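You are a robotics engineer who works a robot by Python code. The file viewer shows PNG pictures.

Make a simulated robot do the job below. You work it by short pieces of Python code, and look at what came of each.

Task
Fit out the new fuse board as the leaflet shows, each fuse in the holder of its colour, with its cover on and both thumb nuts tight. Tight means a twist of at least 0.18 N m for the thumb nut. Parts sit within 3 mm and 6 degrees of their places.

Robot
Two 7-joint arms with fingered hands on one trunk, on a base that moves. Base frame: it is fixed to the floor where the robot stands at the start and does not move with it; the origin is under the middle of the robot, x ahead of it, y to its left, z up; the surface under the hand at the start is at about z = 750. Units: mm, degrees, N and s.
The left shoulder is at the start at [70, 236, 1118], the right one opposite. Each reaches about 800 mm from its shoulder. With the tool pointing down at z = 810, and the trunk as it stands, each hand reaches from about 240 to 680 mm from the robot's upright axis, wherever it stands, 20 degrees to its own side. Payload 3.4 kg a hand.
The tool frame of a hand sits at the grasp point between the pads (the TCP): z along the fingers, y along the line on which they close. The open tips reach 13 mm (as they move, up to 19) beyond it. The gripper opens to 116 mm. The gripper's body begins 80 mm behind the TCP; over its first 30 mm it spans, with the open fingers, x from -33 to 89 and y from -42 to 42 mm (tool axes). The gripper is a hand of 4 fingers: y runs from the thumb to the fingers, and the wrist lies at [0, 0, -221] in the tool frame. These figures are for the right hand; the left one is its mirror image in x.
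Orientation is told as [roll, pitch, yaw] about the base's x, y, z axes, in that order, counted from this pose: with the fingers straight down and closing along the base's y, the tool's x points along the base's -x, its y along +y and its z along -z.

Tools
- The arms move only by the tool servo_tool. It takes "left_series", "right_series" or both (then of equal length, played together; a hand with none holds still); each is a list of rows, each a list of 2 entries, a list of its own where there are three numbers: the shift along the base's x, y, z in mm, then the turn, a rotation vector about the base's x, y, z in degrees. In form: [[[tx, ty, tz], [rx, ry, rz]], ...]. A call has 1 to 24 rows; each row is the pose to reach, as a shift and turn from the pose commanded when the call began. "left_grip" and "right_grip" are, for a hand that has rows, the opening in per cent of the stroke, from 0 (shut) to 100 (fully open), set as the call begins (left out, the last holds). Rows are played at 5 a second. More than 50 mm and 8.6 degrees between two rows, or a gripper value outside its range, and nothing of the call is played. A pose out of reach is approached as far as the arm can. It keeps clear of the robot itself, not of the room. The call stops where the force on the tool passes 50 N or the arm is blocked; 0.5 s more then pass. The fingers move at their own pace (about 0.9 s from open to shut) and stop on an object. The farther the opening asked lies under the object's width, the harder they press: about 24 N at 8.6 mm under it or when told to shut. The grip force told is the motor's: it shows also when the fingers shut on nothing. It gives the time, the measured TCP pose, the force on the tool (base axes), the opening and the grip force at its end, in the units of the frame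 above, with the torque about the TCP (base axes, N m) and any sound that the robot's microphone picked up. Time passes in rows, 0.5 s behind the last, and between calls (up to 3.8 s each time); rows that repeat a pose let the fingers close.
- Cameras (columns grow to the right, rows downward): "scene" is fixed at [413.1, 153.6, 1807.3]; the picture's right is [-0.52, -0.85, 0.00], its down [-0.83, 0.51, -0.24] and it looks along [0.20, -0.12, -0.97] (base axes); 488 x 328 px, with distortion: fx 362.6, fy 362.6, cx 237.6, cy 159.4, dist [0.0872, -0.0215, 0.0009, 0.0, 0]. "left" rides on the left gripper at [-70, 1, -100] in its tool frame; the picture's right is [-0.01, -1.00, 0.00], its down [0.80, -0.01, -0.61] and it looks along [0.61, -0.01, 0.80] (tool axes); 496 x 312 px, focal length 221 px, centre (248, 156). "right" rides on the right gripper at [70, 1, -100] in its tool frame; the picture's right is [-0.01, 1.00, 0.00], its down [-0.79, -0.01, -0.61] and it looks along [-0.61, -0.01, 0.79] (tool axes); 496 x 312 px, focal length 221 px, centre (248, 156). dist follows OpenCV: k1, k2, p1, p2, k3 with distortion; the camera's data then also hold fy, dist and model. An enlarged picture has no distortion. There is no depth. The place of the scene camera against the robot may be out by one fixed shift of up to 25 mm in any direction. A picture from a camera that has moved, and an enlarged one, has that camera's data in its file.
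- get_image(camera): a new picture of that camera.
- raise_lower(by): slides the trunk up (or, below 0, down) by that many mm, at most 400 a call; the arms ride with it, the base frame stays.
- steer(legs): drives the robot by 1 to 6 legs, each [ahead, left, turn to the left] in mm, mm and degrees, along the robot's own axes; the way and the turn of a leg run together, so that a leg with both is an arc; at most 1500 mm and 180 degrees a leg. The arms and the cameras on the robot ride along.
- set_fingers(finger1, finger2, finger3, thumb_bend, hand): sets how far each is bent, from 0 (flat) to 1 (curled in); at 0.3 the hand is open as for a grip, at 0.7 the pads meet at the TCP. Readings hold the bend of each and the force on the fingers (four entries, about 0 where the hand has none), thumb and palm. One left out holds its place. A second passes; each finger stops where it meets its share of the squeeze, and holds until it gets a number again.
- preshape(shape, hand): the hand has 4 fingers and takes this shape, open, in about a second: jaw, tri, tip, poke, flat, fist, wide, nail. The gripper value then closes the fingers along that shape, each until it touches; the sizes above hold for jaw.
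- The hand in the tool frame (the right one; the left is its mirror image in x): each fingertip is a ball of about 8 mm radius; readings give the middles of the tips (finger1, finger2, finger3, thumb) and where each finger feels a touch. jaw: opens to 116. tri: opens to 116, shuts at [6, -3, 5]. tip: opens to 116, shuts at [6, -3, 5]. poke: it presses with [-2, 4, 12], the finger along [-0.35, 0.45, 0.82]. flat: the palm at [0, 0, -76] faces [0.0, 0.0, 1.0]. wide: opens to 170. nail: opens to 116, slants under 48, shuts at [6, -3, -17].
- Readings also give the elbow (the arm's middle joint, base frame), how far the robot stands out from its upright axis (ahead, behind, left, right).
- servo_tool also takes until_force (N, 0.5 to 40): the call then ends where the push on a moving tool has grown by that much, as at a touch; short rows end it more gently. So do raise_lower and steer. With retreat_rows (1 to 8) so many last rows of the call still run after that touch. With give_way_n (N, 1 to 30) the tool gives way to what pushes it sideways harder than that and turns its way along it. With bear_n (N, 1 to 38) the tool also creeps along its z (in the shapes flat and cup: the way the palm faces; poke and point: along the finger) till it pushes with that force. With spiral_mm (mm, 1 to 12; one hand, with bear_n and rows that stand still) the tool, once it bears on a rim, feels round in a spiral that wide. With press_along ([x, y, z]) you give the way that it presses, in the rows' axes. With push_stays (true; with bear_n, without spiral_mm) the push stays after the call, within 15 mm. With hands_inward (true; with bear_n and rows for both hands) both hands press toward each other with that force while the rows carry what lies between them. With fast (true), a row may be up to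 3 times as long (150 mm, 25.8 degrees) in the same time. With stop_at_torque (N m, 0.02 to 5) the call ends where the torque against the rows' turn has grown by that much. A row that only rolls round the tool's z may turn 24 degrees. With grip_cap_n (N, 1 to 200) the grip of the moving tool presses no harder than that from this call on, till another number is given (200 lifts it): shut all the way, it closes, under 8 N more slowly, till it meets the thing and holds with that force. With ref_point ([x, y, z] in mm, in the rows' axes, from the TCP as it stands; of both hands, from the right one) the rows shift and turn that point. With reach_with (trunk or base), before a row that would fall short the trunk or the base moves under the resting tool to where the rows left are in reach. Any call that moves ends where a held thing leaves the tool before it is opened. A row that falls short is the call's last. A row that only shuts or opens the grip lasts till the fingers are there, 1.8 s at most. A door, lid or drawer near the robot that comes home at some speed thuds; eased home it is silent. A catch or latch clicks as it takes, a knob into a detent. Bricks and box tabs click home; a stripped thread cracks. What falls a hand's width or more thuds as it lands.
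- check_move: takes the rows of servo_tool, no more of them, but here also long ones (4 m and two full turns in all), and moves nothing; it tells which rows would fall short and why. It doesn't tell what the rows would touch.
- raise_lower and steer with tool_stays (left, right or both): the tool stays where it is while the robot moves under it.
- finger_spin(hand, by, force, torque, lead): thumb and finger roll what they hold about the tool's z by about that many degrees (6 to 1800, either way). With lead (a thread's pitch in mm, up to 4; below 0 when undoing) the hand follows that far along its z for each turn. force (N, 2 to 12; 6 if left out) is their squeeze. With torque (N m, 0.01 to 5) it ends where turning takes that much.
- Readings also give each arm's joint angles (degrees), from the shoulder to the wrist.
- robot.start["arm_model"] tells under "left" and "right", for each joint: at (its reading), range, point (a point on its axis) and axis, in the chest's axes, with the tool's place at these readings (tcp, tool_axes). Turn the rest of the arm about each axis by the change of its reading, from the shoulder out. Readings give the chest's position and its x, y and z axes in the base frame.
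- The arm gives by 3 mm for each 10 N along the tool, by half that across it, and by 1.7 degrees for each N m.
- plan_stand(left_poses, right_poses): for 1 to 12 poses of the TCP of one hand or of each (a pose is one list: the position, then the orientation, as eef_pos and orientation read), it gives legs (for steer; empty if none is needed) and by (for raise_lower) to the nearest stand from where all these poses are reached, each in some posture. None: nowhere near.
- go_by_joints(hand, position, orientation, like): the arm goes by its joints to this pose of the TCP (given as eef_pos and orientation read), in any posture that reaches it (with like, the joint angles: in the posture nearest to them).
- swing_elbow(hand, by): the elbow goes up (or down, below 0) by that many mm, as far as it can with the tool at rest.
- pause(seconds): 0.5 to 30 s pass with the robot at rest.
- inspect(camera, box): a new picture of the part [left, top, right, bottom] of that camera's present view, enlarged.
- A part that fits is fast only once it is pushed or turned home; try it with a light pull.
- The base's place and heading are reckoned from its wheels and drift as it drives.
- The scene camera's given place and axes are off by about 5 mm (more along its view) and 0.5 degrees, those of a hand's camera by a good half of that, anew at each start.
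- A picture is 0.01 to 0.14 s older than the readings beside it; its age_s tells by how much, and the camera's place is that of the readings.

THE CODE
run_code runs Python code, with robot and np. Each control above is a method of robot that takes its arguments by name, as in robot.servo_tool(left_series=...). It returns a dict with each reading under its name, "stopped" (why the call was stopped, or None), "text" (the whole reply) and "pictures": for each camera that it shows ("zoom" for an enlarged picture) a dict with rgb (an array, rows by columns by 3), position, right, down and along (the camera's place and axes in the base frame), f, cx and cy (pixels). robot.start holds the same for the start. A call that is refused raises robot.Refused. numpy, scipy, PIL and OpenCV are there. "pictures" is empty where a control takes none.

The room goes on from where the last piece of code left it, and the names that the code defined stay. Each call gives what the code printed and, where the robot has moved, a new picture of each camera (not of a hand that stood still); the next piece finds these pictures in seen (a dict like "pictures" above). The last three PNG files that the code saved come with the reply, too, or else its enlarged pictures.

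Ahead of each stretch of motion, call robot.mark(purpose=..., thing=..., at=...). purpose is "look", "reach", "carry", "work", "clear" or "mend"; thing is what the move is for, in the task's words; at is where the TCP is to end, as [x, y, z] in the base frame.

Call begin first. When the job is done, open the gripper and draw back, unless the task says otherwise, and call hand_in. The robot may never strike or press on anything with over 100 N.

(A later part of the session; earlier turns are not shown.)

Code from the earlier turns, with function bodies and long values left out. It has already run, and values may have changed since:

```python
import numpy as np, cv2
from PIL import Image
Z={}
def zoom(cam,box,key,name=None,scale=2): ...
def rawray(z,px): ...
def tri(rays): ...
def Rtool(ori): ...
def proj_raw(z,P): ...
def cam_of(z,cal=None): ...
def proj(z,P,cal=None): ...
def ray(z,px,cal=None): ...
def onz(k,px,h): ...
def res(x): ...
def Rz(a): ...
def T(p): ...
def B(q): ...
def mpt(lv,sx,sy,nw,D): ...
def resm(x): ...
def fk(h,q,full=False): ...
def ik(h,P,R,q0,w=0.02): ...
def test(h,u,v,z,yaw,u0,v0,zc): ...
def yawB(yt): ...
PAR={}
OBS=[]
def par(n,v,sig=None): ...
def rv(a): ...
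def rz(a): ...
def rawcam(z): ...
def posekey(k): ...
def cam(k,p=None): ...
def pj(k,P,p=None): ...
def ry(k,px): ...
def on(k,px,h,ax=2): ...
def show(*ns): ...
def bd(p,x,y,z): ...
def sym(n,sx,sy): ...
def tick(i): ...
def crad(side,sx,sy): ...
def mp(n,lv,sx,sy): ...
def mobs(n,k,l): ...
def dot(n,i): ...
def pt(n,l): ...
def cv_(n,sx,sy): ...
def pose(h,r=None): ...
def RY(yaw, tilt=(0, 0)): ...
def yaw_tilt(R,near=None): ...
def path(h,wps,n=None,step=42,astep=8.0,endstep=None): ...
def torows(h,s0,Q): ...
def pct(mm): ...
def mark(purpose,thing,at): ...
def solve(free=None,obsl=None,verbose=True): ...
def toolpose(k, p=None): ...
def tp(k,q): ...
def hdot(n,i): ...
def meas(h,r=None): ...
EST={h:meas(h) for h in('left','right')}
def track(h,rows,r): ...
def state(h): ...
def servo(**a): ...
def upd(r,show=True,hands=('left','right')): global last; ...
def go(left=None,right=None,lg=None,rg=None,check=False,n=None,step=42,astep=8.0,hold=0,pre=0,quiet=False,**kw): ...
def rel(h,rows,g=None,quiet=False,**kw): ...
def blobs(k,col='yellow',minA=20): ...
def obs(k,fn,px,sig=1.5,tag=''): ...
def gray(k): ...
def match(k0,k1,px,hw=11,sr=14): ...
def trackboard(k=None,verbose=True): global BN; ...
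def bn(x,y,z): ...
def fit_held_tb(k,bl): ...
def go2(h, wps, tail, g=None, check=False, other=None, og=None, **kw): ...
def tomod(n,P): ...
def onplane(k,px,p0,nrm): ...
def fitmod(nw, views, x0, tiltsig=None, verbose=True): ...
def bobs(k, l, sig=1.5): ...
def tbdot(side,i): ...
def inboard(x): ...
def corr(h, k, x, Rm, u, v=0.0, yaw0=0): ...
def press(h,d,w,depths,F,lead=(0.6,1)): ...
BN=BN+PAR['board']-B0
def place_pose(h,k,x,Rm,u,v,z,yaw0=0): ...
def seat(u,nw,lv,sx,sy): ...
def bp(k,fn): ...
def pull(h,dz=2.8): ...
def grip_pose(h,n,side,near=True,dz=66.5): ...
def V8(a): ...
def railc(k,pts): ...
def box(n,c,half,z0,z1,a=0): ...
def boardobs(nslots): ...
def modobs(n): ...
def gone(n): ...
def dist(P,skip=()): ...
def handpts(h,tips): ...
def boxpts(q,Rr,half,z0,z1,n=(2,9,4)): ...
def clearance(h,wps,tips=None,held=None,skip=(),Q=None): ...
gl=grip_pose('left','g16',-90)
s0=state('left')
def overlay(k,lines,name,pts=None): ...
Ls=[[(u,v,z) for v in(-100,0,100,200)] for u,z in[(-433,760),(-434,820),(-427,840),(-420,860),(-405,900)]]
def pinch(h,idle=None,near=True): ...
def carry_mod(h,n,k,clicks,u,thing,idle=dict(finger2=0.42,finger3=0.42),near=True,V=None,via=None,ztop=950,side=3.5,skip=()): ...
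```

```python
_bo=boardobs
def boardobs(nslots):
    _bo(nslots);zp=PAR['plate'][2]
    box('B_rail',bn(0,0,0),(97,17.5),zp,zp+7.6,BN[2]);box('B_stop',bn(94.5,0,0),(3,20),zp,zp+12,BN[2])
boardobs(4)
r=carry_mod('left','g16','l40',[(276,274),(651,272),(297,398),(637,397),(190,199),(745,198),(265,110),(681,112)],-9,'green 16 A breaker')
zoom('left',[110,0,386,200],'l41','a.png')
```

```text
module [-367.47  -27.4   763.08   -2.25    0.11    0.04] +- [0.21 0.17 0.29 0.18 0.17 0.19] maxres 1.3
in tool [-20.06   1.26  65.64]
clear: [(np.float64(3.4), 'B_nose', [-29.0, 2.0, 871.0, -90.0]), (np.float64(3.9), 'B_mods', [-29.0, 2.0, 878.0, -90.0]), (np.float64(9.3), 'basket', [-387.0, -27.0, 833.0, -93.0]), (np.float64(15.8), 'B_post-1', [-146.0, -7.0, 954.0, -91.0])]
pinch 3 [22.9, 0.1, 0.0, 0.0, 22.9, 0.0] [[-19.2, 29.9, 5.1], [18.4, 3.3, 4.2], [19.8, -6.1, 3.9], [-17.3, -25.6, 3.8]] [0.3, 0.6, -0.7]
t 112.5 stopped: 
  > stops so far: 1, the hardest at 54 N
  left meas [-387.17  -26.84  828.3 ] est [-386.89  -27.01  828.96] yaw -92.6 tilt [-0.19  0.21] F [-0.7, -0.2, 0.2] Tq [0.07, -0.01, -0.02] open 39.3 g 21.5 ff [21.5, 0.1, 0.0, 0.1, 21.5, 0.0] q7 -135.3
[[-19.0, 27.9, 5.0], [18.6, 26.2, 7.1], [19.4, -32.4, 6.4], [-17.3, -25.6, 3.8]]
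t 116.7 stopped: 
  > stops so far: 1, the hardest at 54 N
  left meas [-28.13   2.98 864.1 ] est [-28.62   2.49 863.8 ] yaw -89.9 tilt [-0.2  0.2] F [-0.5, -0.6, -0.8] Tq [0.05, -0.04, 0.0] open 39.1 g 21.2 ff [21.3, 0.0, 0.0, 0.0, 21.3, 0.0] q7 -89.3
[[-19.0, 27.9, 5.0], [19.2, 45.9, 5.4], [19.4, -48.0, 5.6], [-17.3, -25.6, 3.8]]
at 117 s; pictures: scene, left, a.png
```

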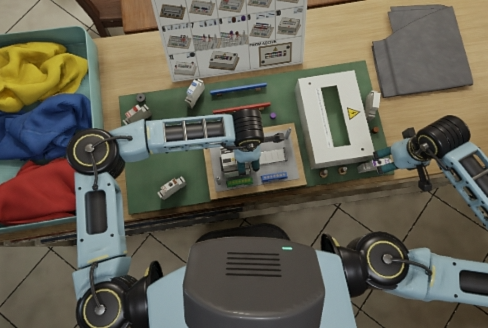

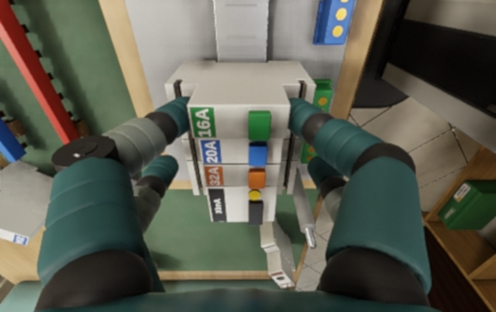

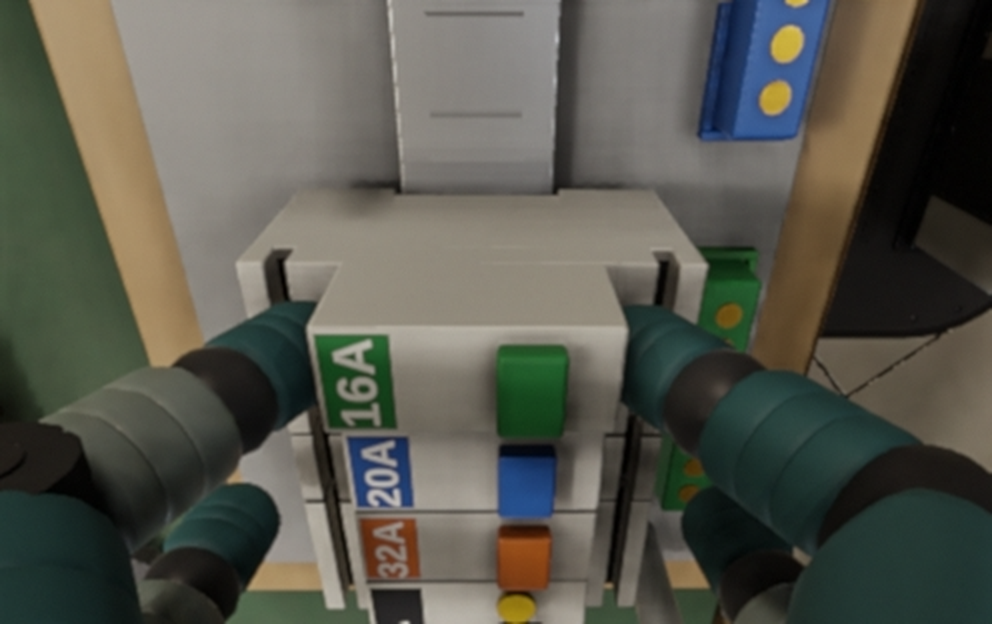

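```python
def seat_mod(h,k,feats,clicks,rail,u,thing,V=None,F=18):
    bobs(k,feats)
    x,Rm=fitmod(1,{k:V8(clicks) if V is None else V},np.r_[bn(u+3,0,798),0,0,0]);xb=inboard(x);print('in board',xb)
    vc=railc(k,rail) if rail else 0.3
    d,w=corr(h,k,x,Rm,u,0.5*vc+0.15)
    if abs(d[1])>3 or abs(d[0])>6.5 or np.abs(w).max()>2.5 or not 794<x[2]<803: print('odd fit, no move');return None
    mark('work',thing,EST[h][0]+d-[0,0,x[2]-789])
    r=press(h,d,w,[0.3,1,2.5,4.5,6.5,8.5,10.5,12.5,14.5,16.5,18.5,20.5,22.5],F)
    if 'snap' in r['text']: pull(h,3.0);return True
    return False
ok=seat_mod('left','l41',[(tick(2),(474,13)),(tick(1),(476,115)),(tbdot(1,-3),(775,98)),(tbdot(1,-2),(787,45)),(tbdot(-1,3),(729,315)),(seat(-72,2,'s',-1,1),(328,609)),(seat(-72,2,'s',-1,-1),(633,604))],
 [(306,327),(629,326),(326,433),(619,433),(237,264),(708,263),(297,189),(653,189)],[(389,10),(402,185),(559,10),(553,185)],-9,'green 16 A breaker')
zoom('left',[110,0,386,200],'l42','b.png')
def fetch_mod(h,n,side,thing,prev,near=True,zt=914,skip=(),run=True):
    g_=grip_pose(h,n,side,near);s0=state(h)
    if h=='left' and g_[3]<-150:g_[3]+=360
    f=lambda a:s0[:4]+(g_-s0[:4])*a
    W=[(s0[0],s0[1],897,s0[3],0,0),tuple(f(0.35)[:2])+(zt,f(0.35)[3])]
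    top=g_.copy();top[2]+=52
    T60=[(-19,38,5),(19,38,5),(19,-38,5),(-19,-38,5)]
    c=clearance(h,W+[top,g_],T60,None,skip)
    go(**{h:W+[top,g_]},check=True)
    if c<2 or not run:print('not run');return
    mark('clear',prev,(s0[0],s0[1],897))
    rel(h,[(0,0,-1.5)],g=60,quiet=True)
    mark('reach',thing,g_)
    return go2(h,W+[g_],[52,34,19,8,2,0])
if ok:
    boardobs(5);box('leaf',(-20,380),(200,30),760,1100)
    r=fetch_mod('left','b20b',-90,'second blue 20 A breaker','green 16 A breaker')
    zoom('left',[130,30,366,200],'l43','a.png');trackboard()
```

```text
rms/sig 1.47 worst [(2.8, 'l41', 'b', [633.0, 604.0]), (1.7, 'l41', 'b', [474.0, 13.0]), (1.4, 'l41', 'b', [729.0, 315.0]), (1.0, 'l41', 'b', [476.0, 115.0]), (0.8, 'l41', 'b', [787.0, 45.0])]
l41 [ 0.96 -0.18 -0.61 -0.    0.03  0.  ] +- [0.36 0.39 0.41 0.12 0.12 0.09]
module [ -7.93   3.56 797.83   0.47   0.24   0.37] +- [0.24 0.21 0.41 0.2  0.21 0.24] maxres 1.7
in board [ -4.55   0.47 797.83   0.08   0.24   0.37]
rail edges [[36.748554460384575, 17.481721991083734], [3.6543685053415293, 17.51816028146297], [36.83234985698242, -16.608835364956807], [3.6973759124622436, -17.155828193924204]] centre 0.308804678416422
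shift [-4.87  0.1  -0.12] turn [-0.24 -0.37 -0.08]
t 119.6 stopped: stopped in row 12 (left hand): the force on the tool changed by as much as was asked; the commanded pose now lies on the row's line, as far along as t
  > heard: snap
  > stops so far: 1, the hardest at 54 N
  left meas [-31.37   1.91 853.8 ] est [-33.49   2.59 853.8 ] yaw -89.9 tilt [-0.4 -0.5] F [0.0, -0.1, 3.1] Tq [-0.07, 0.02, 0.02] open 39.1 g 23.5 ff [23.7, 0.1, 0.0, 0.1, 23.2, 0.0] q7 -89.6
t 120.4 stopped: 
  > stops so far: 1, the hardest at 54 N
  left meas [-31.41   2.   854.2 ] est [-32.87   2.42 856.02] yaw -89.9 tilt [-0.5 -0.4] F [-0.4, -0.9, -3.0] Tq [0.02, -0.04, -0.01] open 39.1 g 22.6 ff [22.4, 0.0, 0.0, 0.0, 22.5, 0.1] q7 -89.7
clear: [(np.float64(4.4), 'b20b', [-132.0, 221.0, 829.0, 52.0]), (np.float64(5.9), 'B_nose', [-33.0, 2.0, 873.0, -90.0]), (np.float64(6.5), 'b20b_n', [-132.0, 221.0, 833.0, 52.0])]
22 rows; ['every row is in reach']
t 127.2 stopped: 
  > stops so far: 1, the hardest at 54 N
  left meas [-132.28  221.29  830.  ] est [-131.72  221.45  829.79] yaw 52.1 tilt [-0.47 -0.27] F [0.0, 0.4, 0.5] Tq [0.05, 0.01, 0.02] open 60.0 g 0.0 ff [0.1, 0.0, 0.0, 0.0, 0.1, 0.0] q7 2.5
board now [-3.41  3.07  0.41] n 7 res 0.73
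at 127 s; pictures: scene, left, b.png, a.png
```

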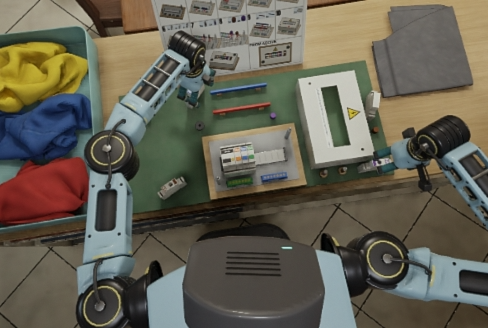

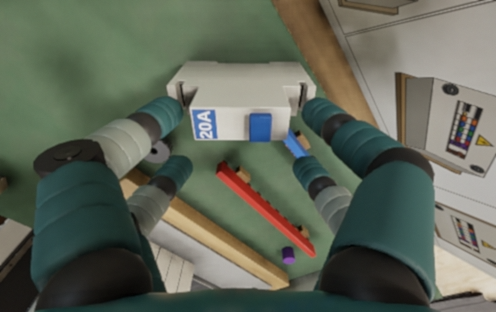

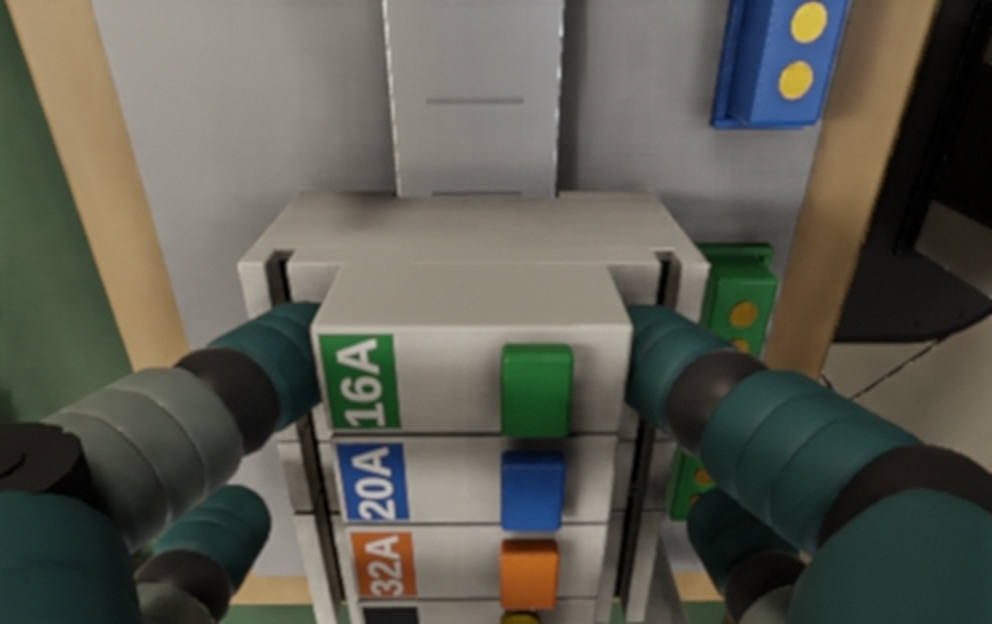

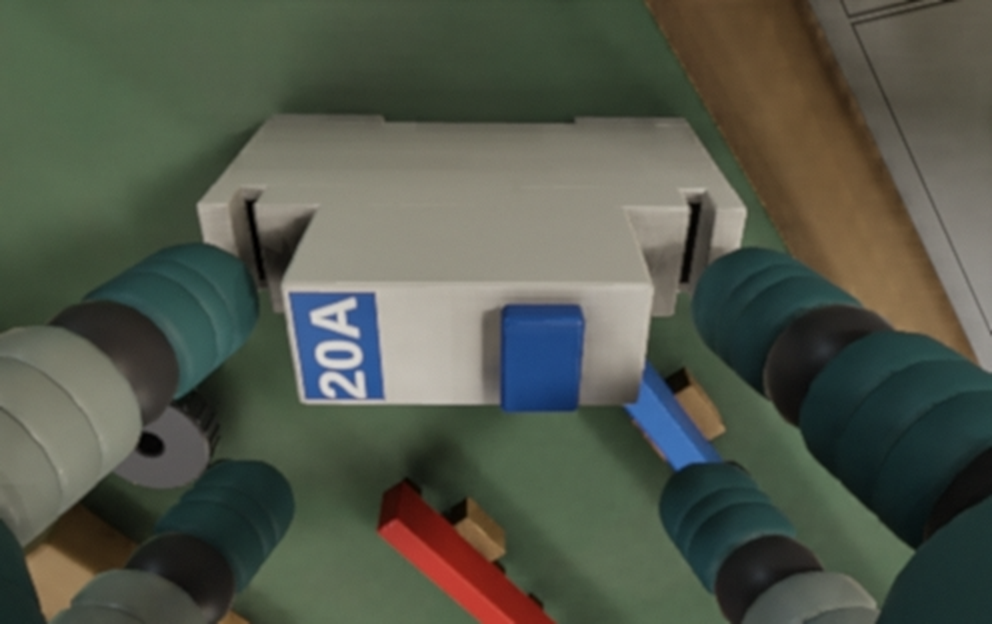

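```python
boardobs(5)
r=carry_mod('left','b20b','l43',[(282,283),(653,283),(301,405),(640,404),(197,205),(747,208),(274,114),(683,118)],9,'second blue 20 A breaker')
zoom('left',[110,0,386,200],'l44','a.png')
```

```text
module [-147.43  232.59  763.01 -217.86   -0.12    0.01] +- [0.22 0.23 0.32 0.19 0.21 0.19] maxres 2.6
in tool [-19.05   0.41  65.98]
clear: [(np.float64(3.9), 'B_mods', [-10.0, 3.0, 864.0, -90.0]), (np.float64(3.9), 'B_nose', [-10.0, 3.0, 933.0, -90.0]), (np.float64(65.2), 'leaf', [-132.0, 221.0, 836.0, 52.0]), (np.float64(110.2), 'B_plate', [-85.0, 139.0, 949.0, -2.0])]
pinch 2 [15.2, 0.1, 0.0, 0.0, 15.2, 0.0] [[-19.3, 28.8, 3.8], [19.0, 4.7, 4.2], [19.3, -5.0, 2.7], [-18.1, -27.2, 3.9]] [-0.6, -0.4, -1.2]
t 130.9 stopped: 
  > stops so far: 1, the hardest at 54 N
  left meas [-131.08  222.57  829.4 ] est [-131.64  221.51  829.67] yaw 52.1 tilt [-0.32 -0.25] F [0.6, 0.6, -0.5] Tq [-0.01, 0.0, -0.02] open 39.5 g 22.0 ff [21.7, 0.0, 0.1, 0.0, 21.8, 0.1] q7 2.6
[[-19.2, 26.7, 3.5], [18.9, 31.0, 7.5], [19.1, -31.9, 8.0], [-18.1, -27.2, 3.9]]
t 137.3 stopped: 
  > stops so far: 1, the hardest at 54 N
  left meas [ -9.71   1.43 865.  ] est [ -9.73   2.3  864.25] yaw -89.8 tilt [-0.1  0.2] F [0.1, -0.1, -0.1] Tq [-0.02, 0.01, 0.03] open 39.5 g 21.5 ff [21.7, 0.1, 0.1, 0.1, 21.6, 0.1] q7 -89.0
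[[-19.2, 26.7, 3.5], [18.9, 31.0, 7.5], [19.1, -31.9, 8.0], [-18.1, -27.2, 3.9]]
at 137 s; pictures: scene, left, a.png
```

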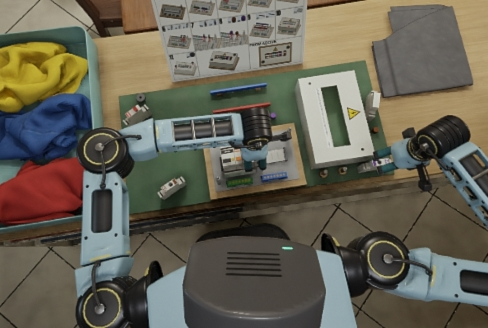

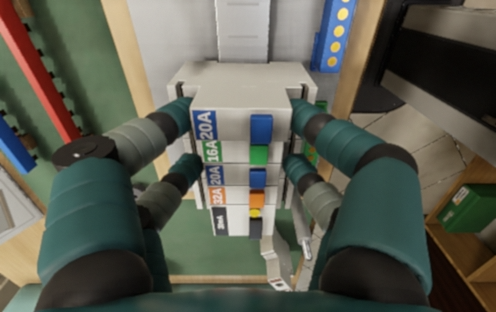

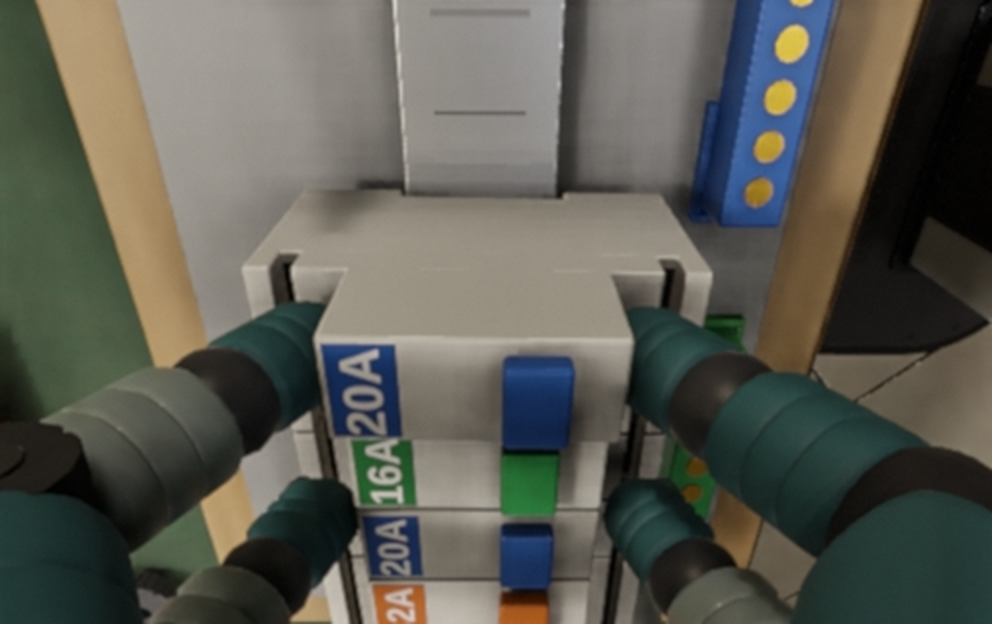

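```python
r=upd(robot.set_fingers(hand='left',finger2=0.44,finger3=0.44),hands=['left']);print(r['left_fingertips'],r['left_bend'])
zoom('left',[110,0,386,200],'l45','a.png')
```

```text
t 138.1 stopped: 
  > stops so far: 1, the hardest at 54 N
  left meas [ -9.85   1.48 865.  ] est [ -9.73   2.3  864.25] yaw -89.8 tilt [-0.   0.2] F [0.2, 1.1, -0.6] Tq [0.04, 0.0, -0.05] open 39.5 g 21.4 ff [21.7, 0.0, 0.1, 0.0, 21.7, 0.1] q7 -89.0
[[-19.2, 26.7, 3.5], [18.7, 44.5, 4.9], [19.0, -45.7, 5.6], [-18.1, -27.2, 3.9]] [0.57, 0.45, 0.44, 0.56]
at 138 s; pictures: scene, a.png
```

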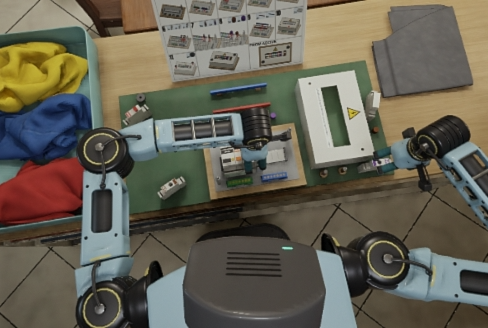

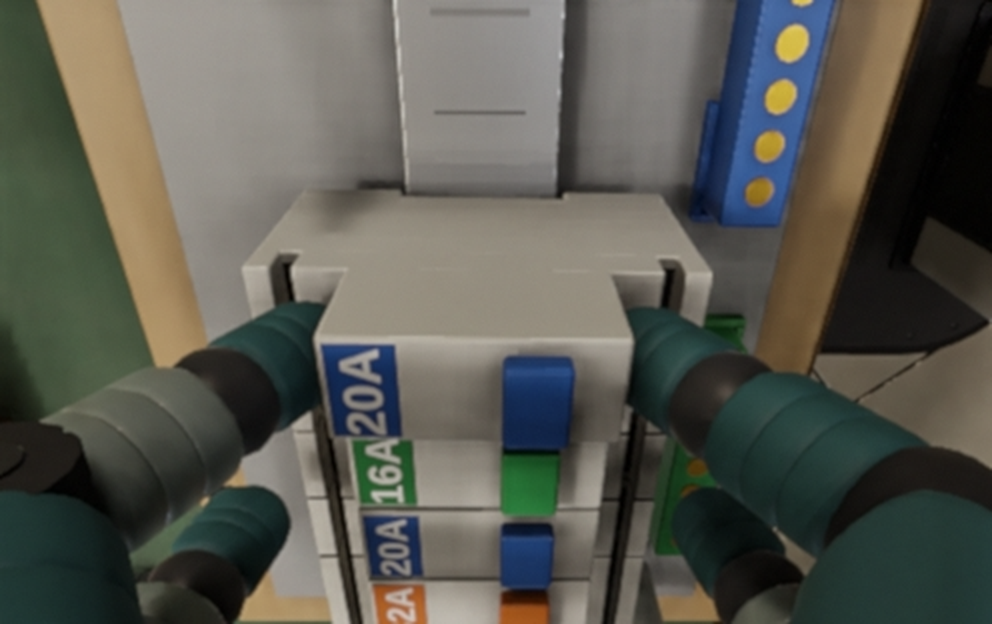

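```python
def edge(u,lv,sy): return lambda p:bd(p,u,sy*(p['md'][1] if lv=='n' else p['md'][2])/2,p['plate'][2]+4.0+(p['md'][4] if lv=='n' else p['md'][3]))
ok=seat_mod('left','l45',[(tick(3),(480,12)),(tick(2),(480,112))]+[(tbdot(1,i-3),p) for i,p in enumerate([(760,192),(770,146),(781,97),(793,43)])]+[(edge(-18,'n',1),(359,510)),(edge(-18,'n',-1),(601,510)),(edge(-36,'n',1),(369,580)),(edge(-36,'n',-1),(592,580))],
 [(314,337),(633,338),(333,440),(622,442),(244,268),(712,272),(305,191),(659,194)],[(393,10),(406,185),(564,10),(557,185)],9.2,'second blue 20 A breaker')
zoom('left',[110,0,386,200],'l46','b.png')
if ok:
    boardobs(6)
    r=fetch_mod('left','r10',-90,'red 10 A breaker','second blue 20 A breaker')
    zoom('left',[130,30,366,200],'l47','a.png');trackboard()
```

```text
rms/sig 1.03 worst [(2.0, 'l45', 'b', [480.0, 112.0]), (1.4, 'l45', 'b', [480.0, 12.0]), (1.2, 'l45', 'b', [760.0, 192.0]), (0.9, 'l45', 'b', [781.0, 97.0]), (0.9, 'l45', 'b', [770.0, 146.0])]
l45 [ 0.33  0.72 -0.17  0.05  0.    0.08] +- [0.35 0.32 0.25 0.11 0.12 0.1 ]
module [  9.06   3.32 797.83   0.23  -0.01  -0.52] +- [0.24 0.21 0.41 0.21 0.22 0.23] maxres 1.7
in board [ 12.47   0.17 797.83  -0.17  -0.01  -0.52]
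rail edges [[54.45865260514533, 17.916614301930156], [21.285712755340512, 17.789567463391812], [54.58967585832592, -16.464017101819053], [21.409053977526973, -16.957660966437988]] centre 0.5711259242662328
shift [-2.68  0.18  0.17] turn [0.01 0.52 0.17]
t 141.1 stopped: stopped in row 13 (left hand): the force on the tool changed by as much as was asked; the commanded pose now lies on the row's line, as far along as t
  > heard: snap
  > stops so far: 1, the hardest at 54 N
  left meas [-13.33   1.73 853.6 ] est [-12.41   2.48 853.6 ] yaw -89.8 tilt [-0.   0.5] F [0.4, 0.0, 3.8] Tq [0.0, 0.04, 0.02] open 39.5 g 22.9 ff [22.8, 0.1, 0.0, 0.0, 22.9, 0.1] q7 -89.1
t 142.0 stopped: 
  > stops so far: 1, the hardest at 54 N
  left meas [-13.46   1.78 854.1 ] est [-12.72   2.27 855.85] yaw -89.8 tilt [-0.   0.8] F [-0.6, -1.0, -4.3] Tq [0.07, -0.02, 0.02] open 39.3 g 22.1 ff [21.8, 0.0, 0.0, 0.0, 22.1, 0.0] q7 -89.1
clear: [(np.float64(4.4), 'r10', [-314.0, 167.0, 829.0, 31.0]), (np.float64(5.7), 'B_nose', [-13.0, 2.0, 870.0, -90.0]), (np.float64(6.5), 'r10_n', [-314.0, 167.0, 833.0, 31.0])]
19 rows; ['every row is in reach']
t 147.9 stopped: 
  > stops so far: 1, the hardest at 54 N
  left meas [-315.09  166.7   830.3 ] est [-314.56  167.1   829.7 ] yaw 31.3 tilt [-0.26 -0.16] F [-0.3, 0.1, 0.4] Tq [0.02, -0.01, -0.03] open 59.4 g 0.1 ff [0.1, 0.0, 0.0, 0.0, 0.0, 0.1] q7 -19.5
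board now [-3.4   3.11  0.39] n 8 res 0.71
at 148 s; pictures: scene, left, b.png, a.png
```

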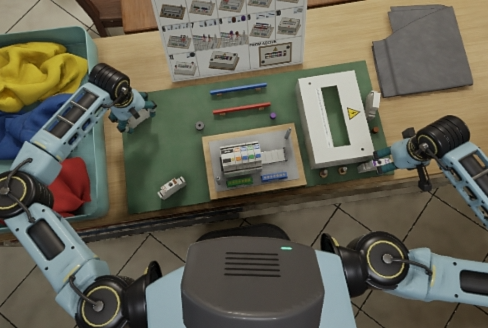

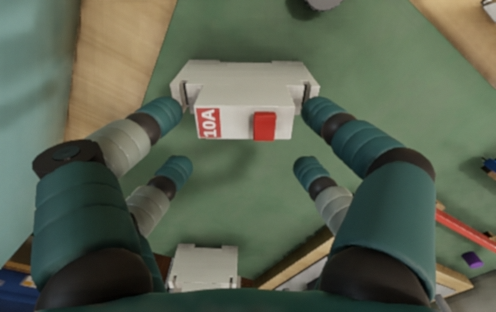

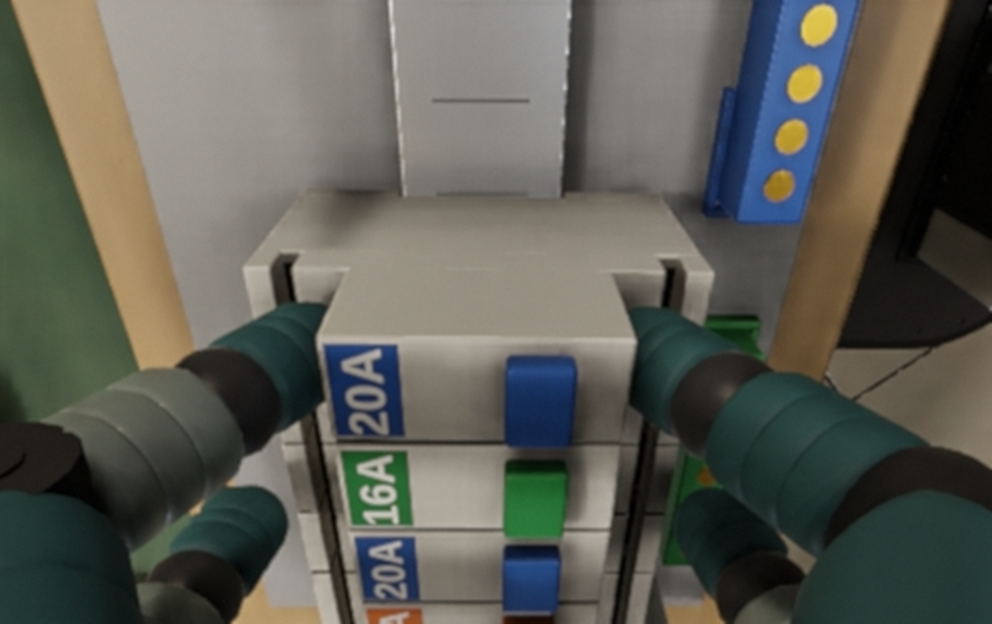

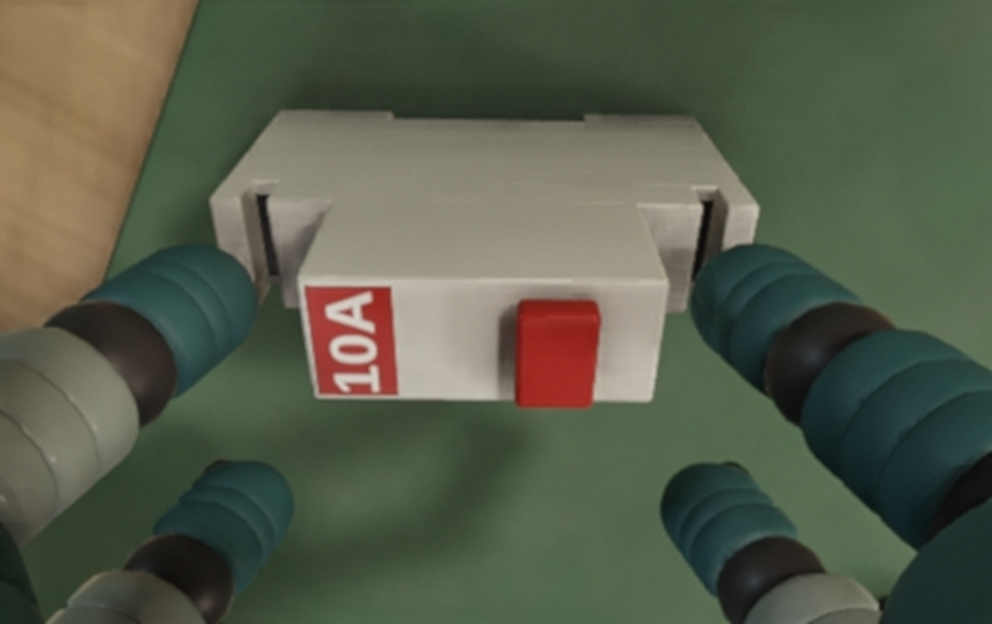

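```python
def pinch(h,idle=None,near=True):
    r=rel(h,[(0,0,0)],g=0,quiet=True);i0,i1=(0,4) if near else (1,2)
    for i in range(5):
        ff=r[h+'_finger forces']
        if min(ff[i0],ff[i1])>20:break
        r=upd(robot.pause(seconds=0.5),show=False)
    print('pinch',i,r[h+'_finger forces'],r[h+'_fingertips'],r[h+'_force'])
    ff=r[h+'_finger forces']
    if idle and min(ff[i0],ff[i1])>15:
        r=upd(robot.set_fingers(hand=h,**idle),hands=[h]);print(r[h+'_fingertips'])
    return r
boardobs(6)
r=carry_mod('left','r10','l47',[(297,276),(668,281),(317,399),(653,403),(210,199),(759,206),(281,110),(693,115)],27,'red 10 A breaker')
zoom('left',[110,0,386,200],'l48','a.png')
```

```text
module [-324.46  184.68  763.88 -238.93    0.01    0.05] +- [0.2  0.2  0.35 0.18 0.18 0.19] maxres 1.5
in tool [-19.6   -1.37  66.45]
clear: [(np.float64(3.9), 'B_mods', [8.0, 5.0, 865.0, -89.0]), (np.float64(3.9), 'B_nose', [8.0, 5.0, 905.0, -89.0]), (np.float64(56.8), 'basket', [-315.0, 167.0, 835.0, 31.0]), (np.float64(98.7), 'B_plate', [-198.0, 109.0, 949.0, -12.0])]
pinch 3 [20.7, 0.0, 0.0, 0.0, 20.7, 0.0] [[-19.0, 27.4, 4.1], [19.5, 3.5, 4.1], [19.1, -6.0, 3.2], [-18.3, -27.1, 4.1]] [0.0, 0.4, 0.2]
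t 152.1 stopped: 
  > stops so far: 1, the hardest at 54 N
  left meas [-314.77  166.73  830.5 ] est [-314.6   167.    830.03] yaw 31.3 tilt [-0.26 -0.16] F [-0.1, -0.1, -0.8] Tq [0.01, 0.0, -0.03] open 39.6 g 21.6 ff [21.5, 0.1, 0.0, 0.1, 21.5, 0.1] q7 -19.5
[[-19.0, 26.1, 4.3], [19.0, 28.9, 8.2], [19.4, -33.7, 7.1], [-18.3, -27.1, 4.1]]
t 158.0 stopped: 
  > stops so far: 1, the hardest at 54 N
  left meas [  7.56   4.29 865.  ] est [  8.07   4.49 864.79] yaw -89.0 tilt [0.19 0.6 ] F [-0.4, 0.3, -1.8] Tq [0.01, -0.01, 0.01] open 39.6 g 21.3 ff [21.4, 0.1, 0.1, 0.1, 21.3, 0.0] q7 -88.8
[[-19.0, 26.1, 4.3], [18.7, 30.8, 8.4], [18.3, -35.4, 7.2], [-18.3, -27.1, 4.1]]
at 158 s; pictures: scene, left, a.png
```

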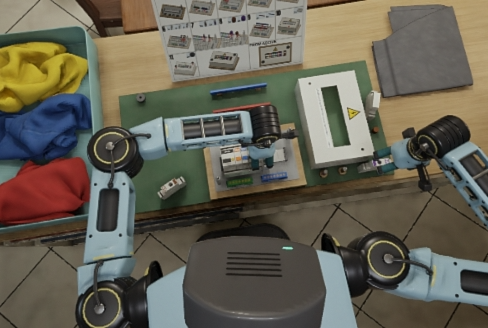

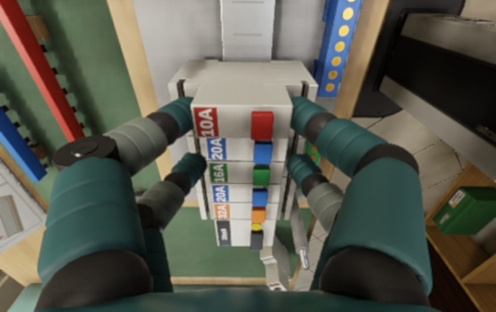

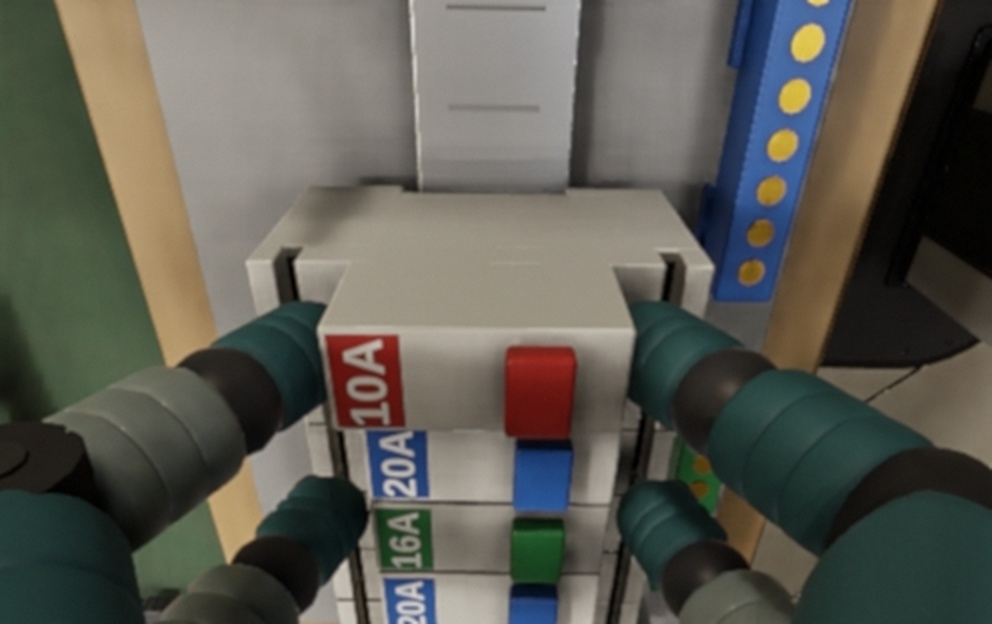

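```python
r=upd(robot.set_fingers(hand='left',finger2=0.44,finger3=0.44),show=False);print(r['left_fingertips'])
ok=seat_mod('left','l48',[(tick(4),(496,7)),(tick(3),(494,107))]+[(tbdot(1,i-3),p) for i,p in enumerate([(751,273),(761,233),(772,191),(783,145),(795,96),(808,43)])]+[(edge(0,'n',1),(372,502)),(edge(0,'n',-1),(613,506)),(edge(-18,'n',1),(380,572)),(edge(-18,'n',-1),(603,576))],
 [(318,327),(636,329),(336,430),(624,432),(248,261),(713,266),(310,186),(660,189)],[(410,10),(419,185),(581,10),(570,185)],27.2,'red 10 A breaker')
zoom('left',[110,0,386,200],'l49','b.png')
zoom('right',[180,50,340,160],'r40','a.png')
```

```text
[[-19.0, 26.1, 4.3], [19.4, 44.6, 5.0], [19.2, -44.9, 4.2], [-18.3, -27.1, 4.1]]
rms/sig 1.18 worst [(2.4, 'l48', 'b', [494.0, 107.0]), (2.0, 'l48', 'b', [496.0, 7.0]), (1.5, 'l48', 'b', [751.0, 273.0]), (1.0, 'l48', 'b', [603.0, 576.0]), (1.0, 'l48', 'b', [772.0, 191.0])]
l48 [-0.4   1.14 -1.12  0.02 -0.04  0.03] +- [0.36 0.32 0.25 0.1  0.12 0.1 ]
module [ 26.93   5.76 797.57   0.88   0.03   0.08] +- [0.25 0.31 0.42 0.22 0.29 0.23] maxres 1.8
in board [ 30.35   2.44 797.57   0.49   0.03   0.08]
rail edges [[71.44130799247114, 17.96921684718307], [38.022491865189174, 17.870186633888384], [72.02193702504817, -16.576537073872355], [38.61959834197034, -17.10265778961452]] centre 0.5400521543961458
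shift [-3.24 -1.85 -0.03] turn [-0.03 -0.08 -0.49]
t 161.8 stopped: stopped in row 12 (left hand): the force on the tool changed by as much as was asked; the commanded pose now lies on the row's line, as far along as t
  > heard: snap
  > stops so far: 1, the hardest at 54 N
  left meas [  4.96   2.74 856.  ] est [  4.83   2.64 856.  ] yaw -89.6 tilt [0.2 0. ] F [1.0, 2.9, 1.2] Tq [-0.01, 0.03, 0.0] open 39.5 g 23.3 ff [23.6, 0.0, 0.1, 0.0, 23.3, 0.1] q7 -89.1
t 162.7 stopped: 
  > stops so far: 1, the hardest at 54 N
  left meas [  5.33   3.66 856.2 ] est [  4.98   2.94 858.16] yaw -89.6 tilt [-0.   0.6] F [1.4, 2.2, -3.3] Tq [0.09, 0.01, 0.01] open 39.5 g 22.3 ff [22.4, 0.0, 0.0, 0.0, 22.6, 0.0] q7 -89.1
at 163 s; pictures: scene, left, b.png, a.png
```

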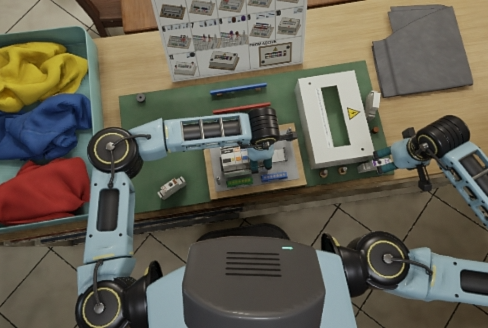

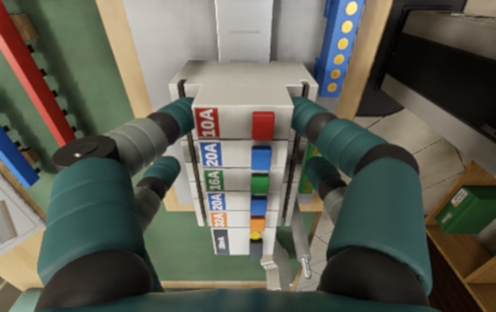

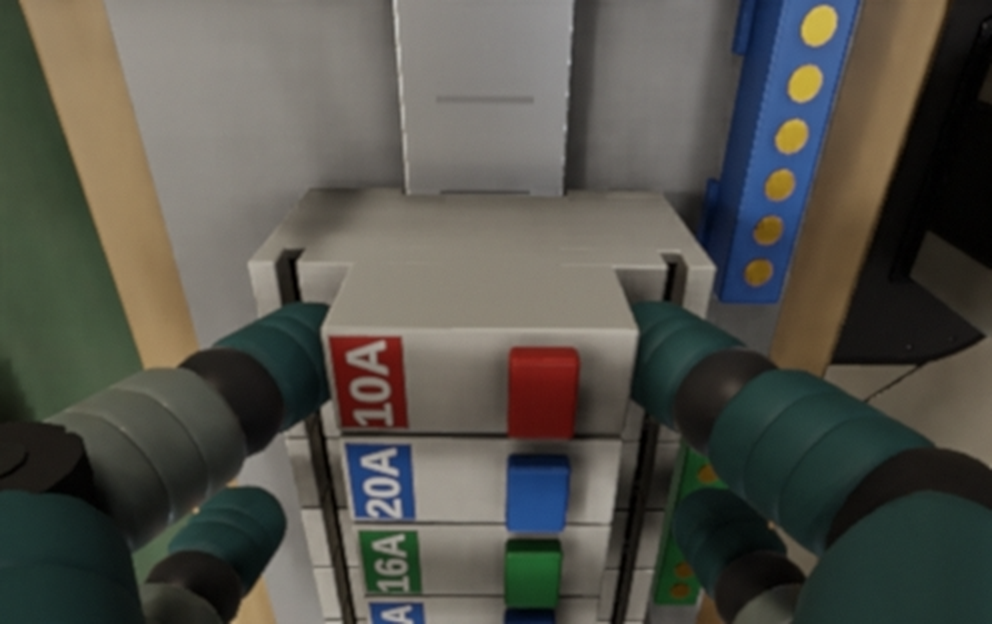

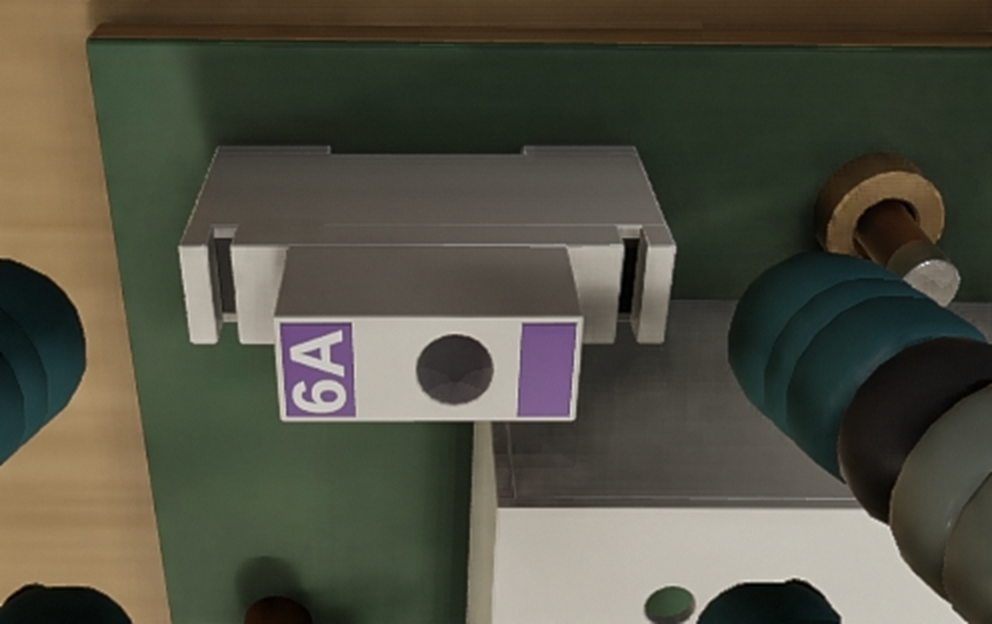

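```python
mobs('h6','r40',[('n',1,1,(275,317)),('n',1,-1,(583,317)),('n',-1,1,(281,421)),('n',-1,-1,(577,420)),('s',1,1,(179,245)),('s',1,-1,(677,245)),('s',-1,1,(189,343)),('s',-1,-1,(664,342)),('b',1,1,(217,147)),('b',1,-1,(635,147))])
obs('r40',cv_('covd',1,1),(497,507),1.5,'cov');obs('r40',cv_('covh',1,1),(670,605),1.5,'cov');pt('fuseB',[('r40',(934,283))])
Z['r_m1']['cam'];pt('fuseP',[('r_m1',(403,118))]);pt('fuseB',[('r_m1',(90,115))]);obs('r_m1',cv_('covd',1,-1),(682,344),2,'cov')
def resolve():
    global BN
    B0=PAR['board'].copy();used=set(posekey(o[0]) for o in OBS if Z[o[0]]['cam']!='scene')
    solve(free=[n for n in PAR if not n.startswith('pose_') or n in used]);BN=BN+PAR['board']-B0
resolve();show('mat','h6','cov','fuseB','fuseP','cam_right','board','plate',posekey('r40'))
print(toolpose('r40')[0],state('right'))
print('hole',tomod('h6',on('r40',(455,370),PAR['mat'][0]+PAR['md'][4])),tomod('h6',on('r40',(416,370),PAR['mat'][0]+PAR['md'][4])),tomod('h6',on('r40',(494,370),PAR['mat'][0]+PAR['md'][4])))
g6=grip_pose('right','h6',90,near=False);gl=grip_pose('left','h2',-90);print(g6,gl)
boardobs(7);modobs('h6');box('cover',PAR['cov'],(128,82),763,840,PAR['cov'][2])
T60=[(-19,38,5),(19,38,5),(19,-38,5),(-19,-38,5)]
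s0=state('left');f=lambda a:s0[:4]+(gl-s0[:4])*a
LW=[(s0[0],s0[1],897,s0[3],0,0),tuple(f(0.35)[:2])+(916,f(0.35)[3])]
RW=[(g6[0],g6[1],880,g6[3]),g6]
clearance('left',LW+[gl+[0,0,52,0],gl],T60);clearance('right',RW,T60)
go(left=LW+[gl+[0,0,52,0],gl],right=RW,check=True)
```

```text
rms/sig 0.97 worst [(4.1, 'r_6A', 'h6', [436.0, 210.0]), (4.0, 'l1_mods', 'g16', [151.0, 196.0]), (3.0, 'r_b2', 'board', [361.0, 153.0]), (3.0, 's7', 'b20b', [555.0, 267.0]), (2.8, 'l1_board', 'board', [520.0, 424.0])]
mat [762.95] +- [1.29]
h6 [335.61 -67.77 -89.42] +- [0.68 0.75 0.15]
cov [242.43  82.73 -89.88 838.76] +- [0.6  0.61 0.11 1.29]
fuseB [248.23 -65.28 799.64] +- [0.61 0.69 1.41]
fuseP [193.39 -65.06 799.31] +- [0.58 0.64 1.42]
cam_right [ 1.35  0.89 -1.74 -0.22 -0.03 -0.1 ] +- [0.29 0.9  1.14 0.08 0.09 0.09]
board [-3.96  3.4   0.09] +- [0.42 0.45 0.09]
plate [121.72  75.58 785.02] +- [0.24 0.19 1.33]
pose_right_333.9_-245.1_1002.4 [ 0.05  0.6  -0.31  0.01  0.09 -0.05] +- [0.7  0.68 0.58 0.1  0.1  0.1 ]
[337.63 -84.13 902.63] [336.61 -85.71 904.97   0.85   0.15   0.09]
hole [-0.04 -3.94 73.81] [-0.03  1.82 73.81] [-0.05 -9.71 73.81]
[335.81 -86.77 829.45   0.58] [-236.6   -62.03  829.45   26.83]
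clear: [(np.float64(4.5), 'h2', [-237.0, -62.0, 829.0, 27.0]), (np.float64(6.3), 'h2_n', [-237.0, -62.0, 839.0, 27.0]), (np.float64(6.4), 'B_nose', [5.0, 3.0, 863.0, -90.0]), (np.float64(27.9), 'B_post-1', [-155.0, -40.0, 912.0, -13.0])]
clear: [(np.float64(4.5), 'h6', [336.0, -87.0, 829.0, 1.0]), (np.float64(6.5), 'h6_n', [336.0, -87.0, 832.0, 1.0])]
18 rows; ['every row is in reach']
at 163 s; pictures: scene
```

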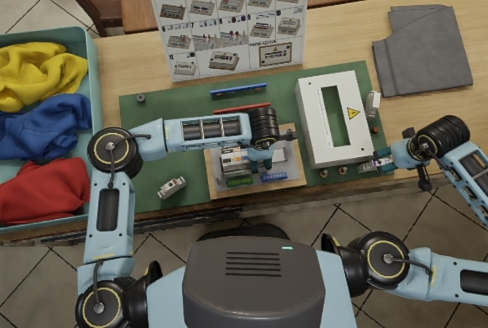

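```python
mark('clear','red 10 A breaker',(s0[0],s0[1],897))
rel('left',[(0,0,-1.5)],g=60,quiet=True)
mark('reach','purple 6 A fuse holder',g6)
g6[2]=830.5
r=go2('left',LW+[gl],[52,34,19,8,2,0],other=[(g6[0],g6[1],880,g6[3]),g6])
zoom('right',[130,50,366,230],'r41','a.png');zoom('left',[130,30,366,200],'l50','b.png');trackboard()
```

```text
t 168.5 stopped: 
  > stops so far: 1, the hardest at 54 N
  left meas [-237.97  -61.39  828.7 ] est [-237.01  -61.84  829.23] yaw 26.5 tilt [-0.13  0.04] F [-0.7, -0.1, 1.3] Tq [-0.03, -0.03, -0.02] open 59.7 g 0.1 ff [0.0, 0.0, 0.0, 0.1, 0.0, 0.1] q7 18.8
  right meas [336.14 -86.88 830.9 ] est [335.91 -86.81 830.62] yaw 1.1 tilt [0.49 0.31] F [-0.7, 0.2, 0.0] Tq [-0.01, -0.03, 0.03] open 59.5 g 0.0 ff [0.0, 0.0, 0.0, 0.1, 0.1, 0.1] q7 111.6
board now [-3.56  2.97  0.33] n 7 res 0.39
at 169 s; pictures: scene, right, left, a.png, b.png
```

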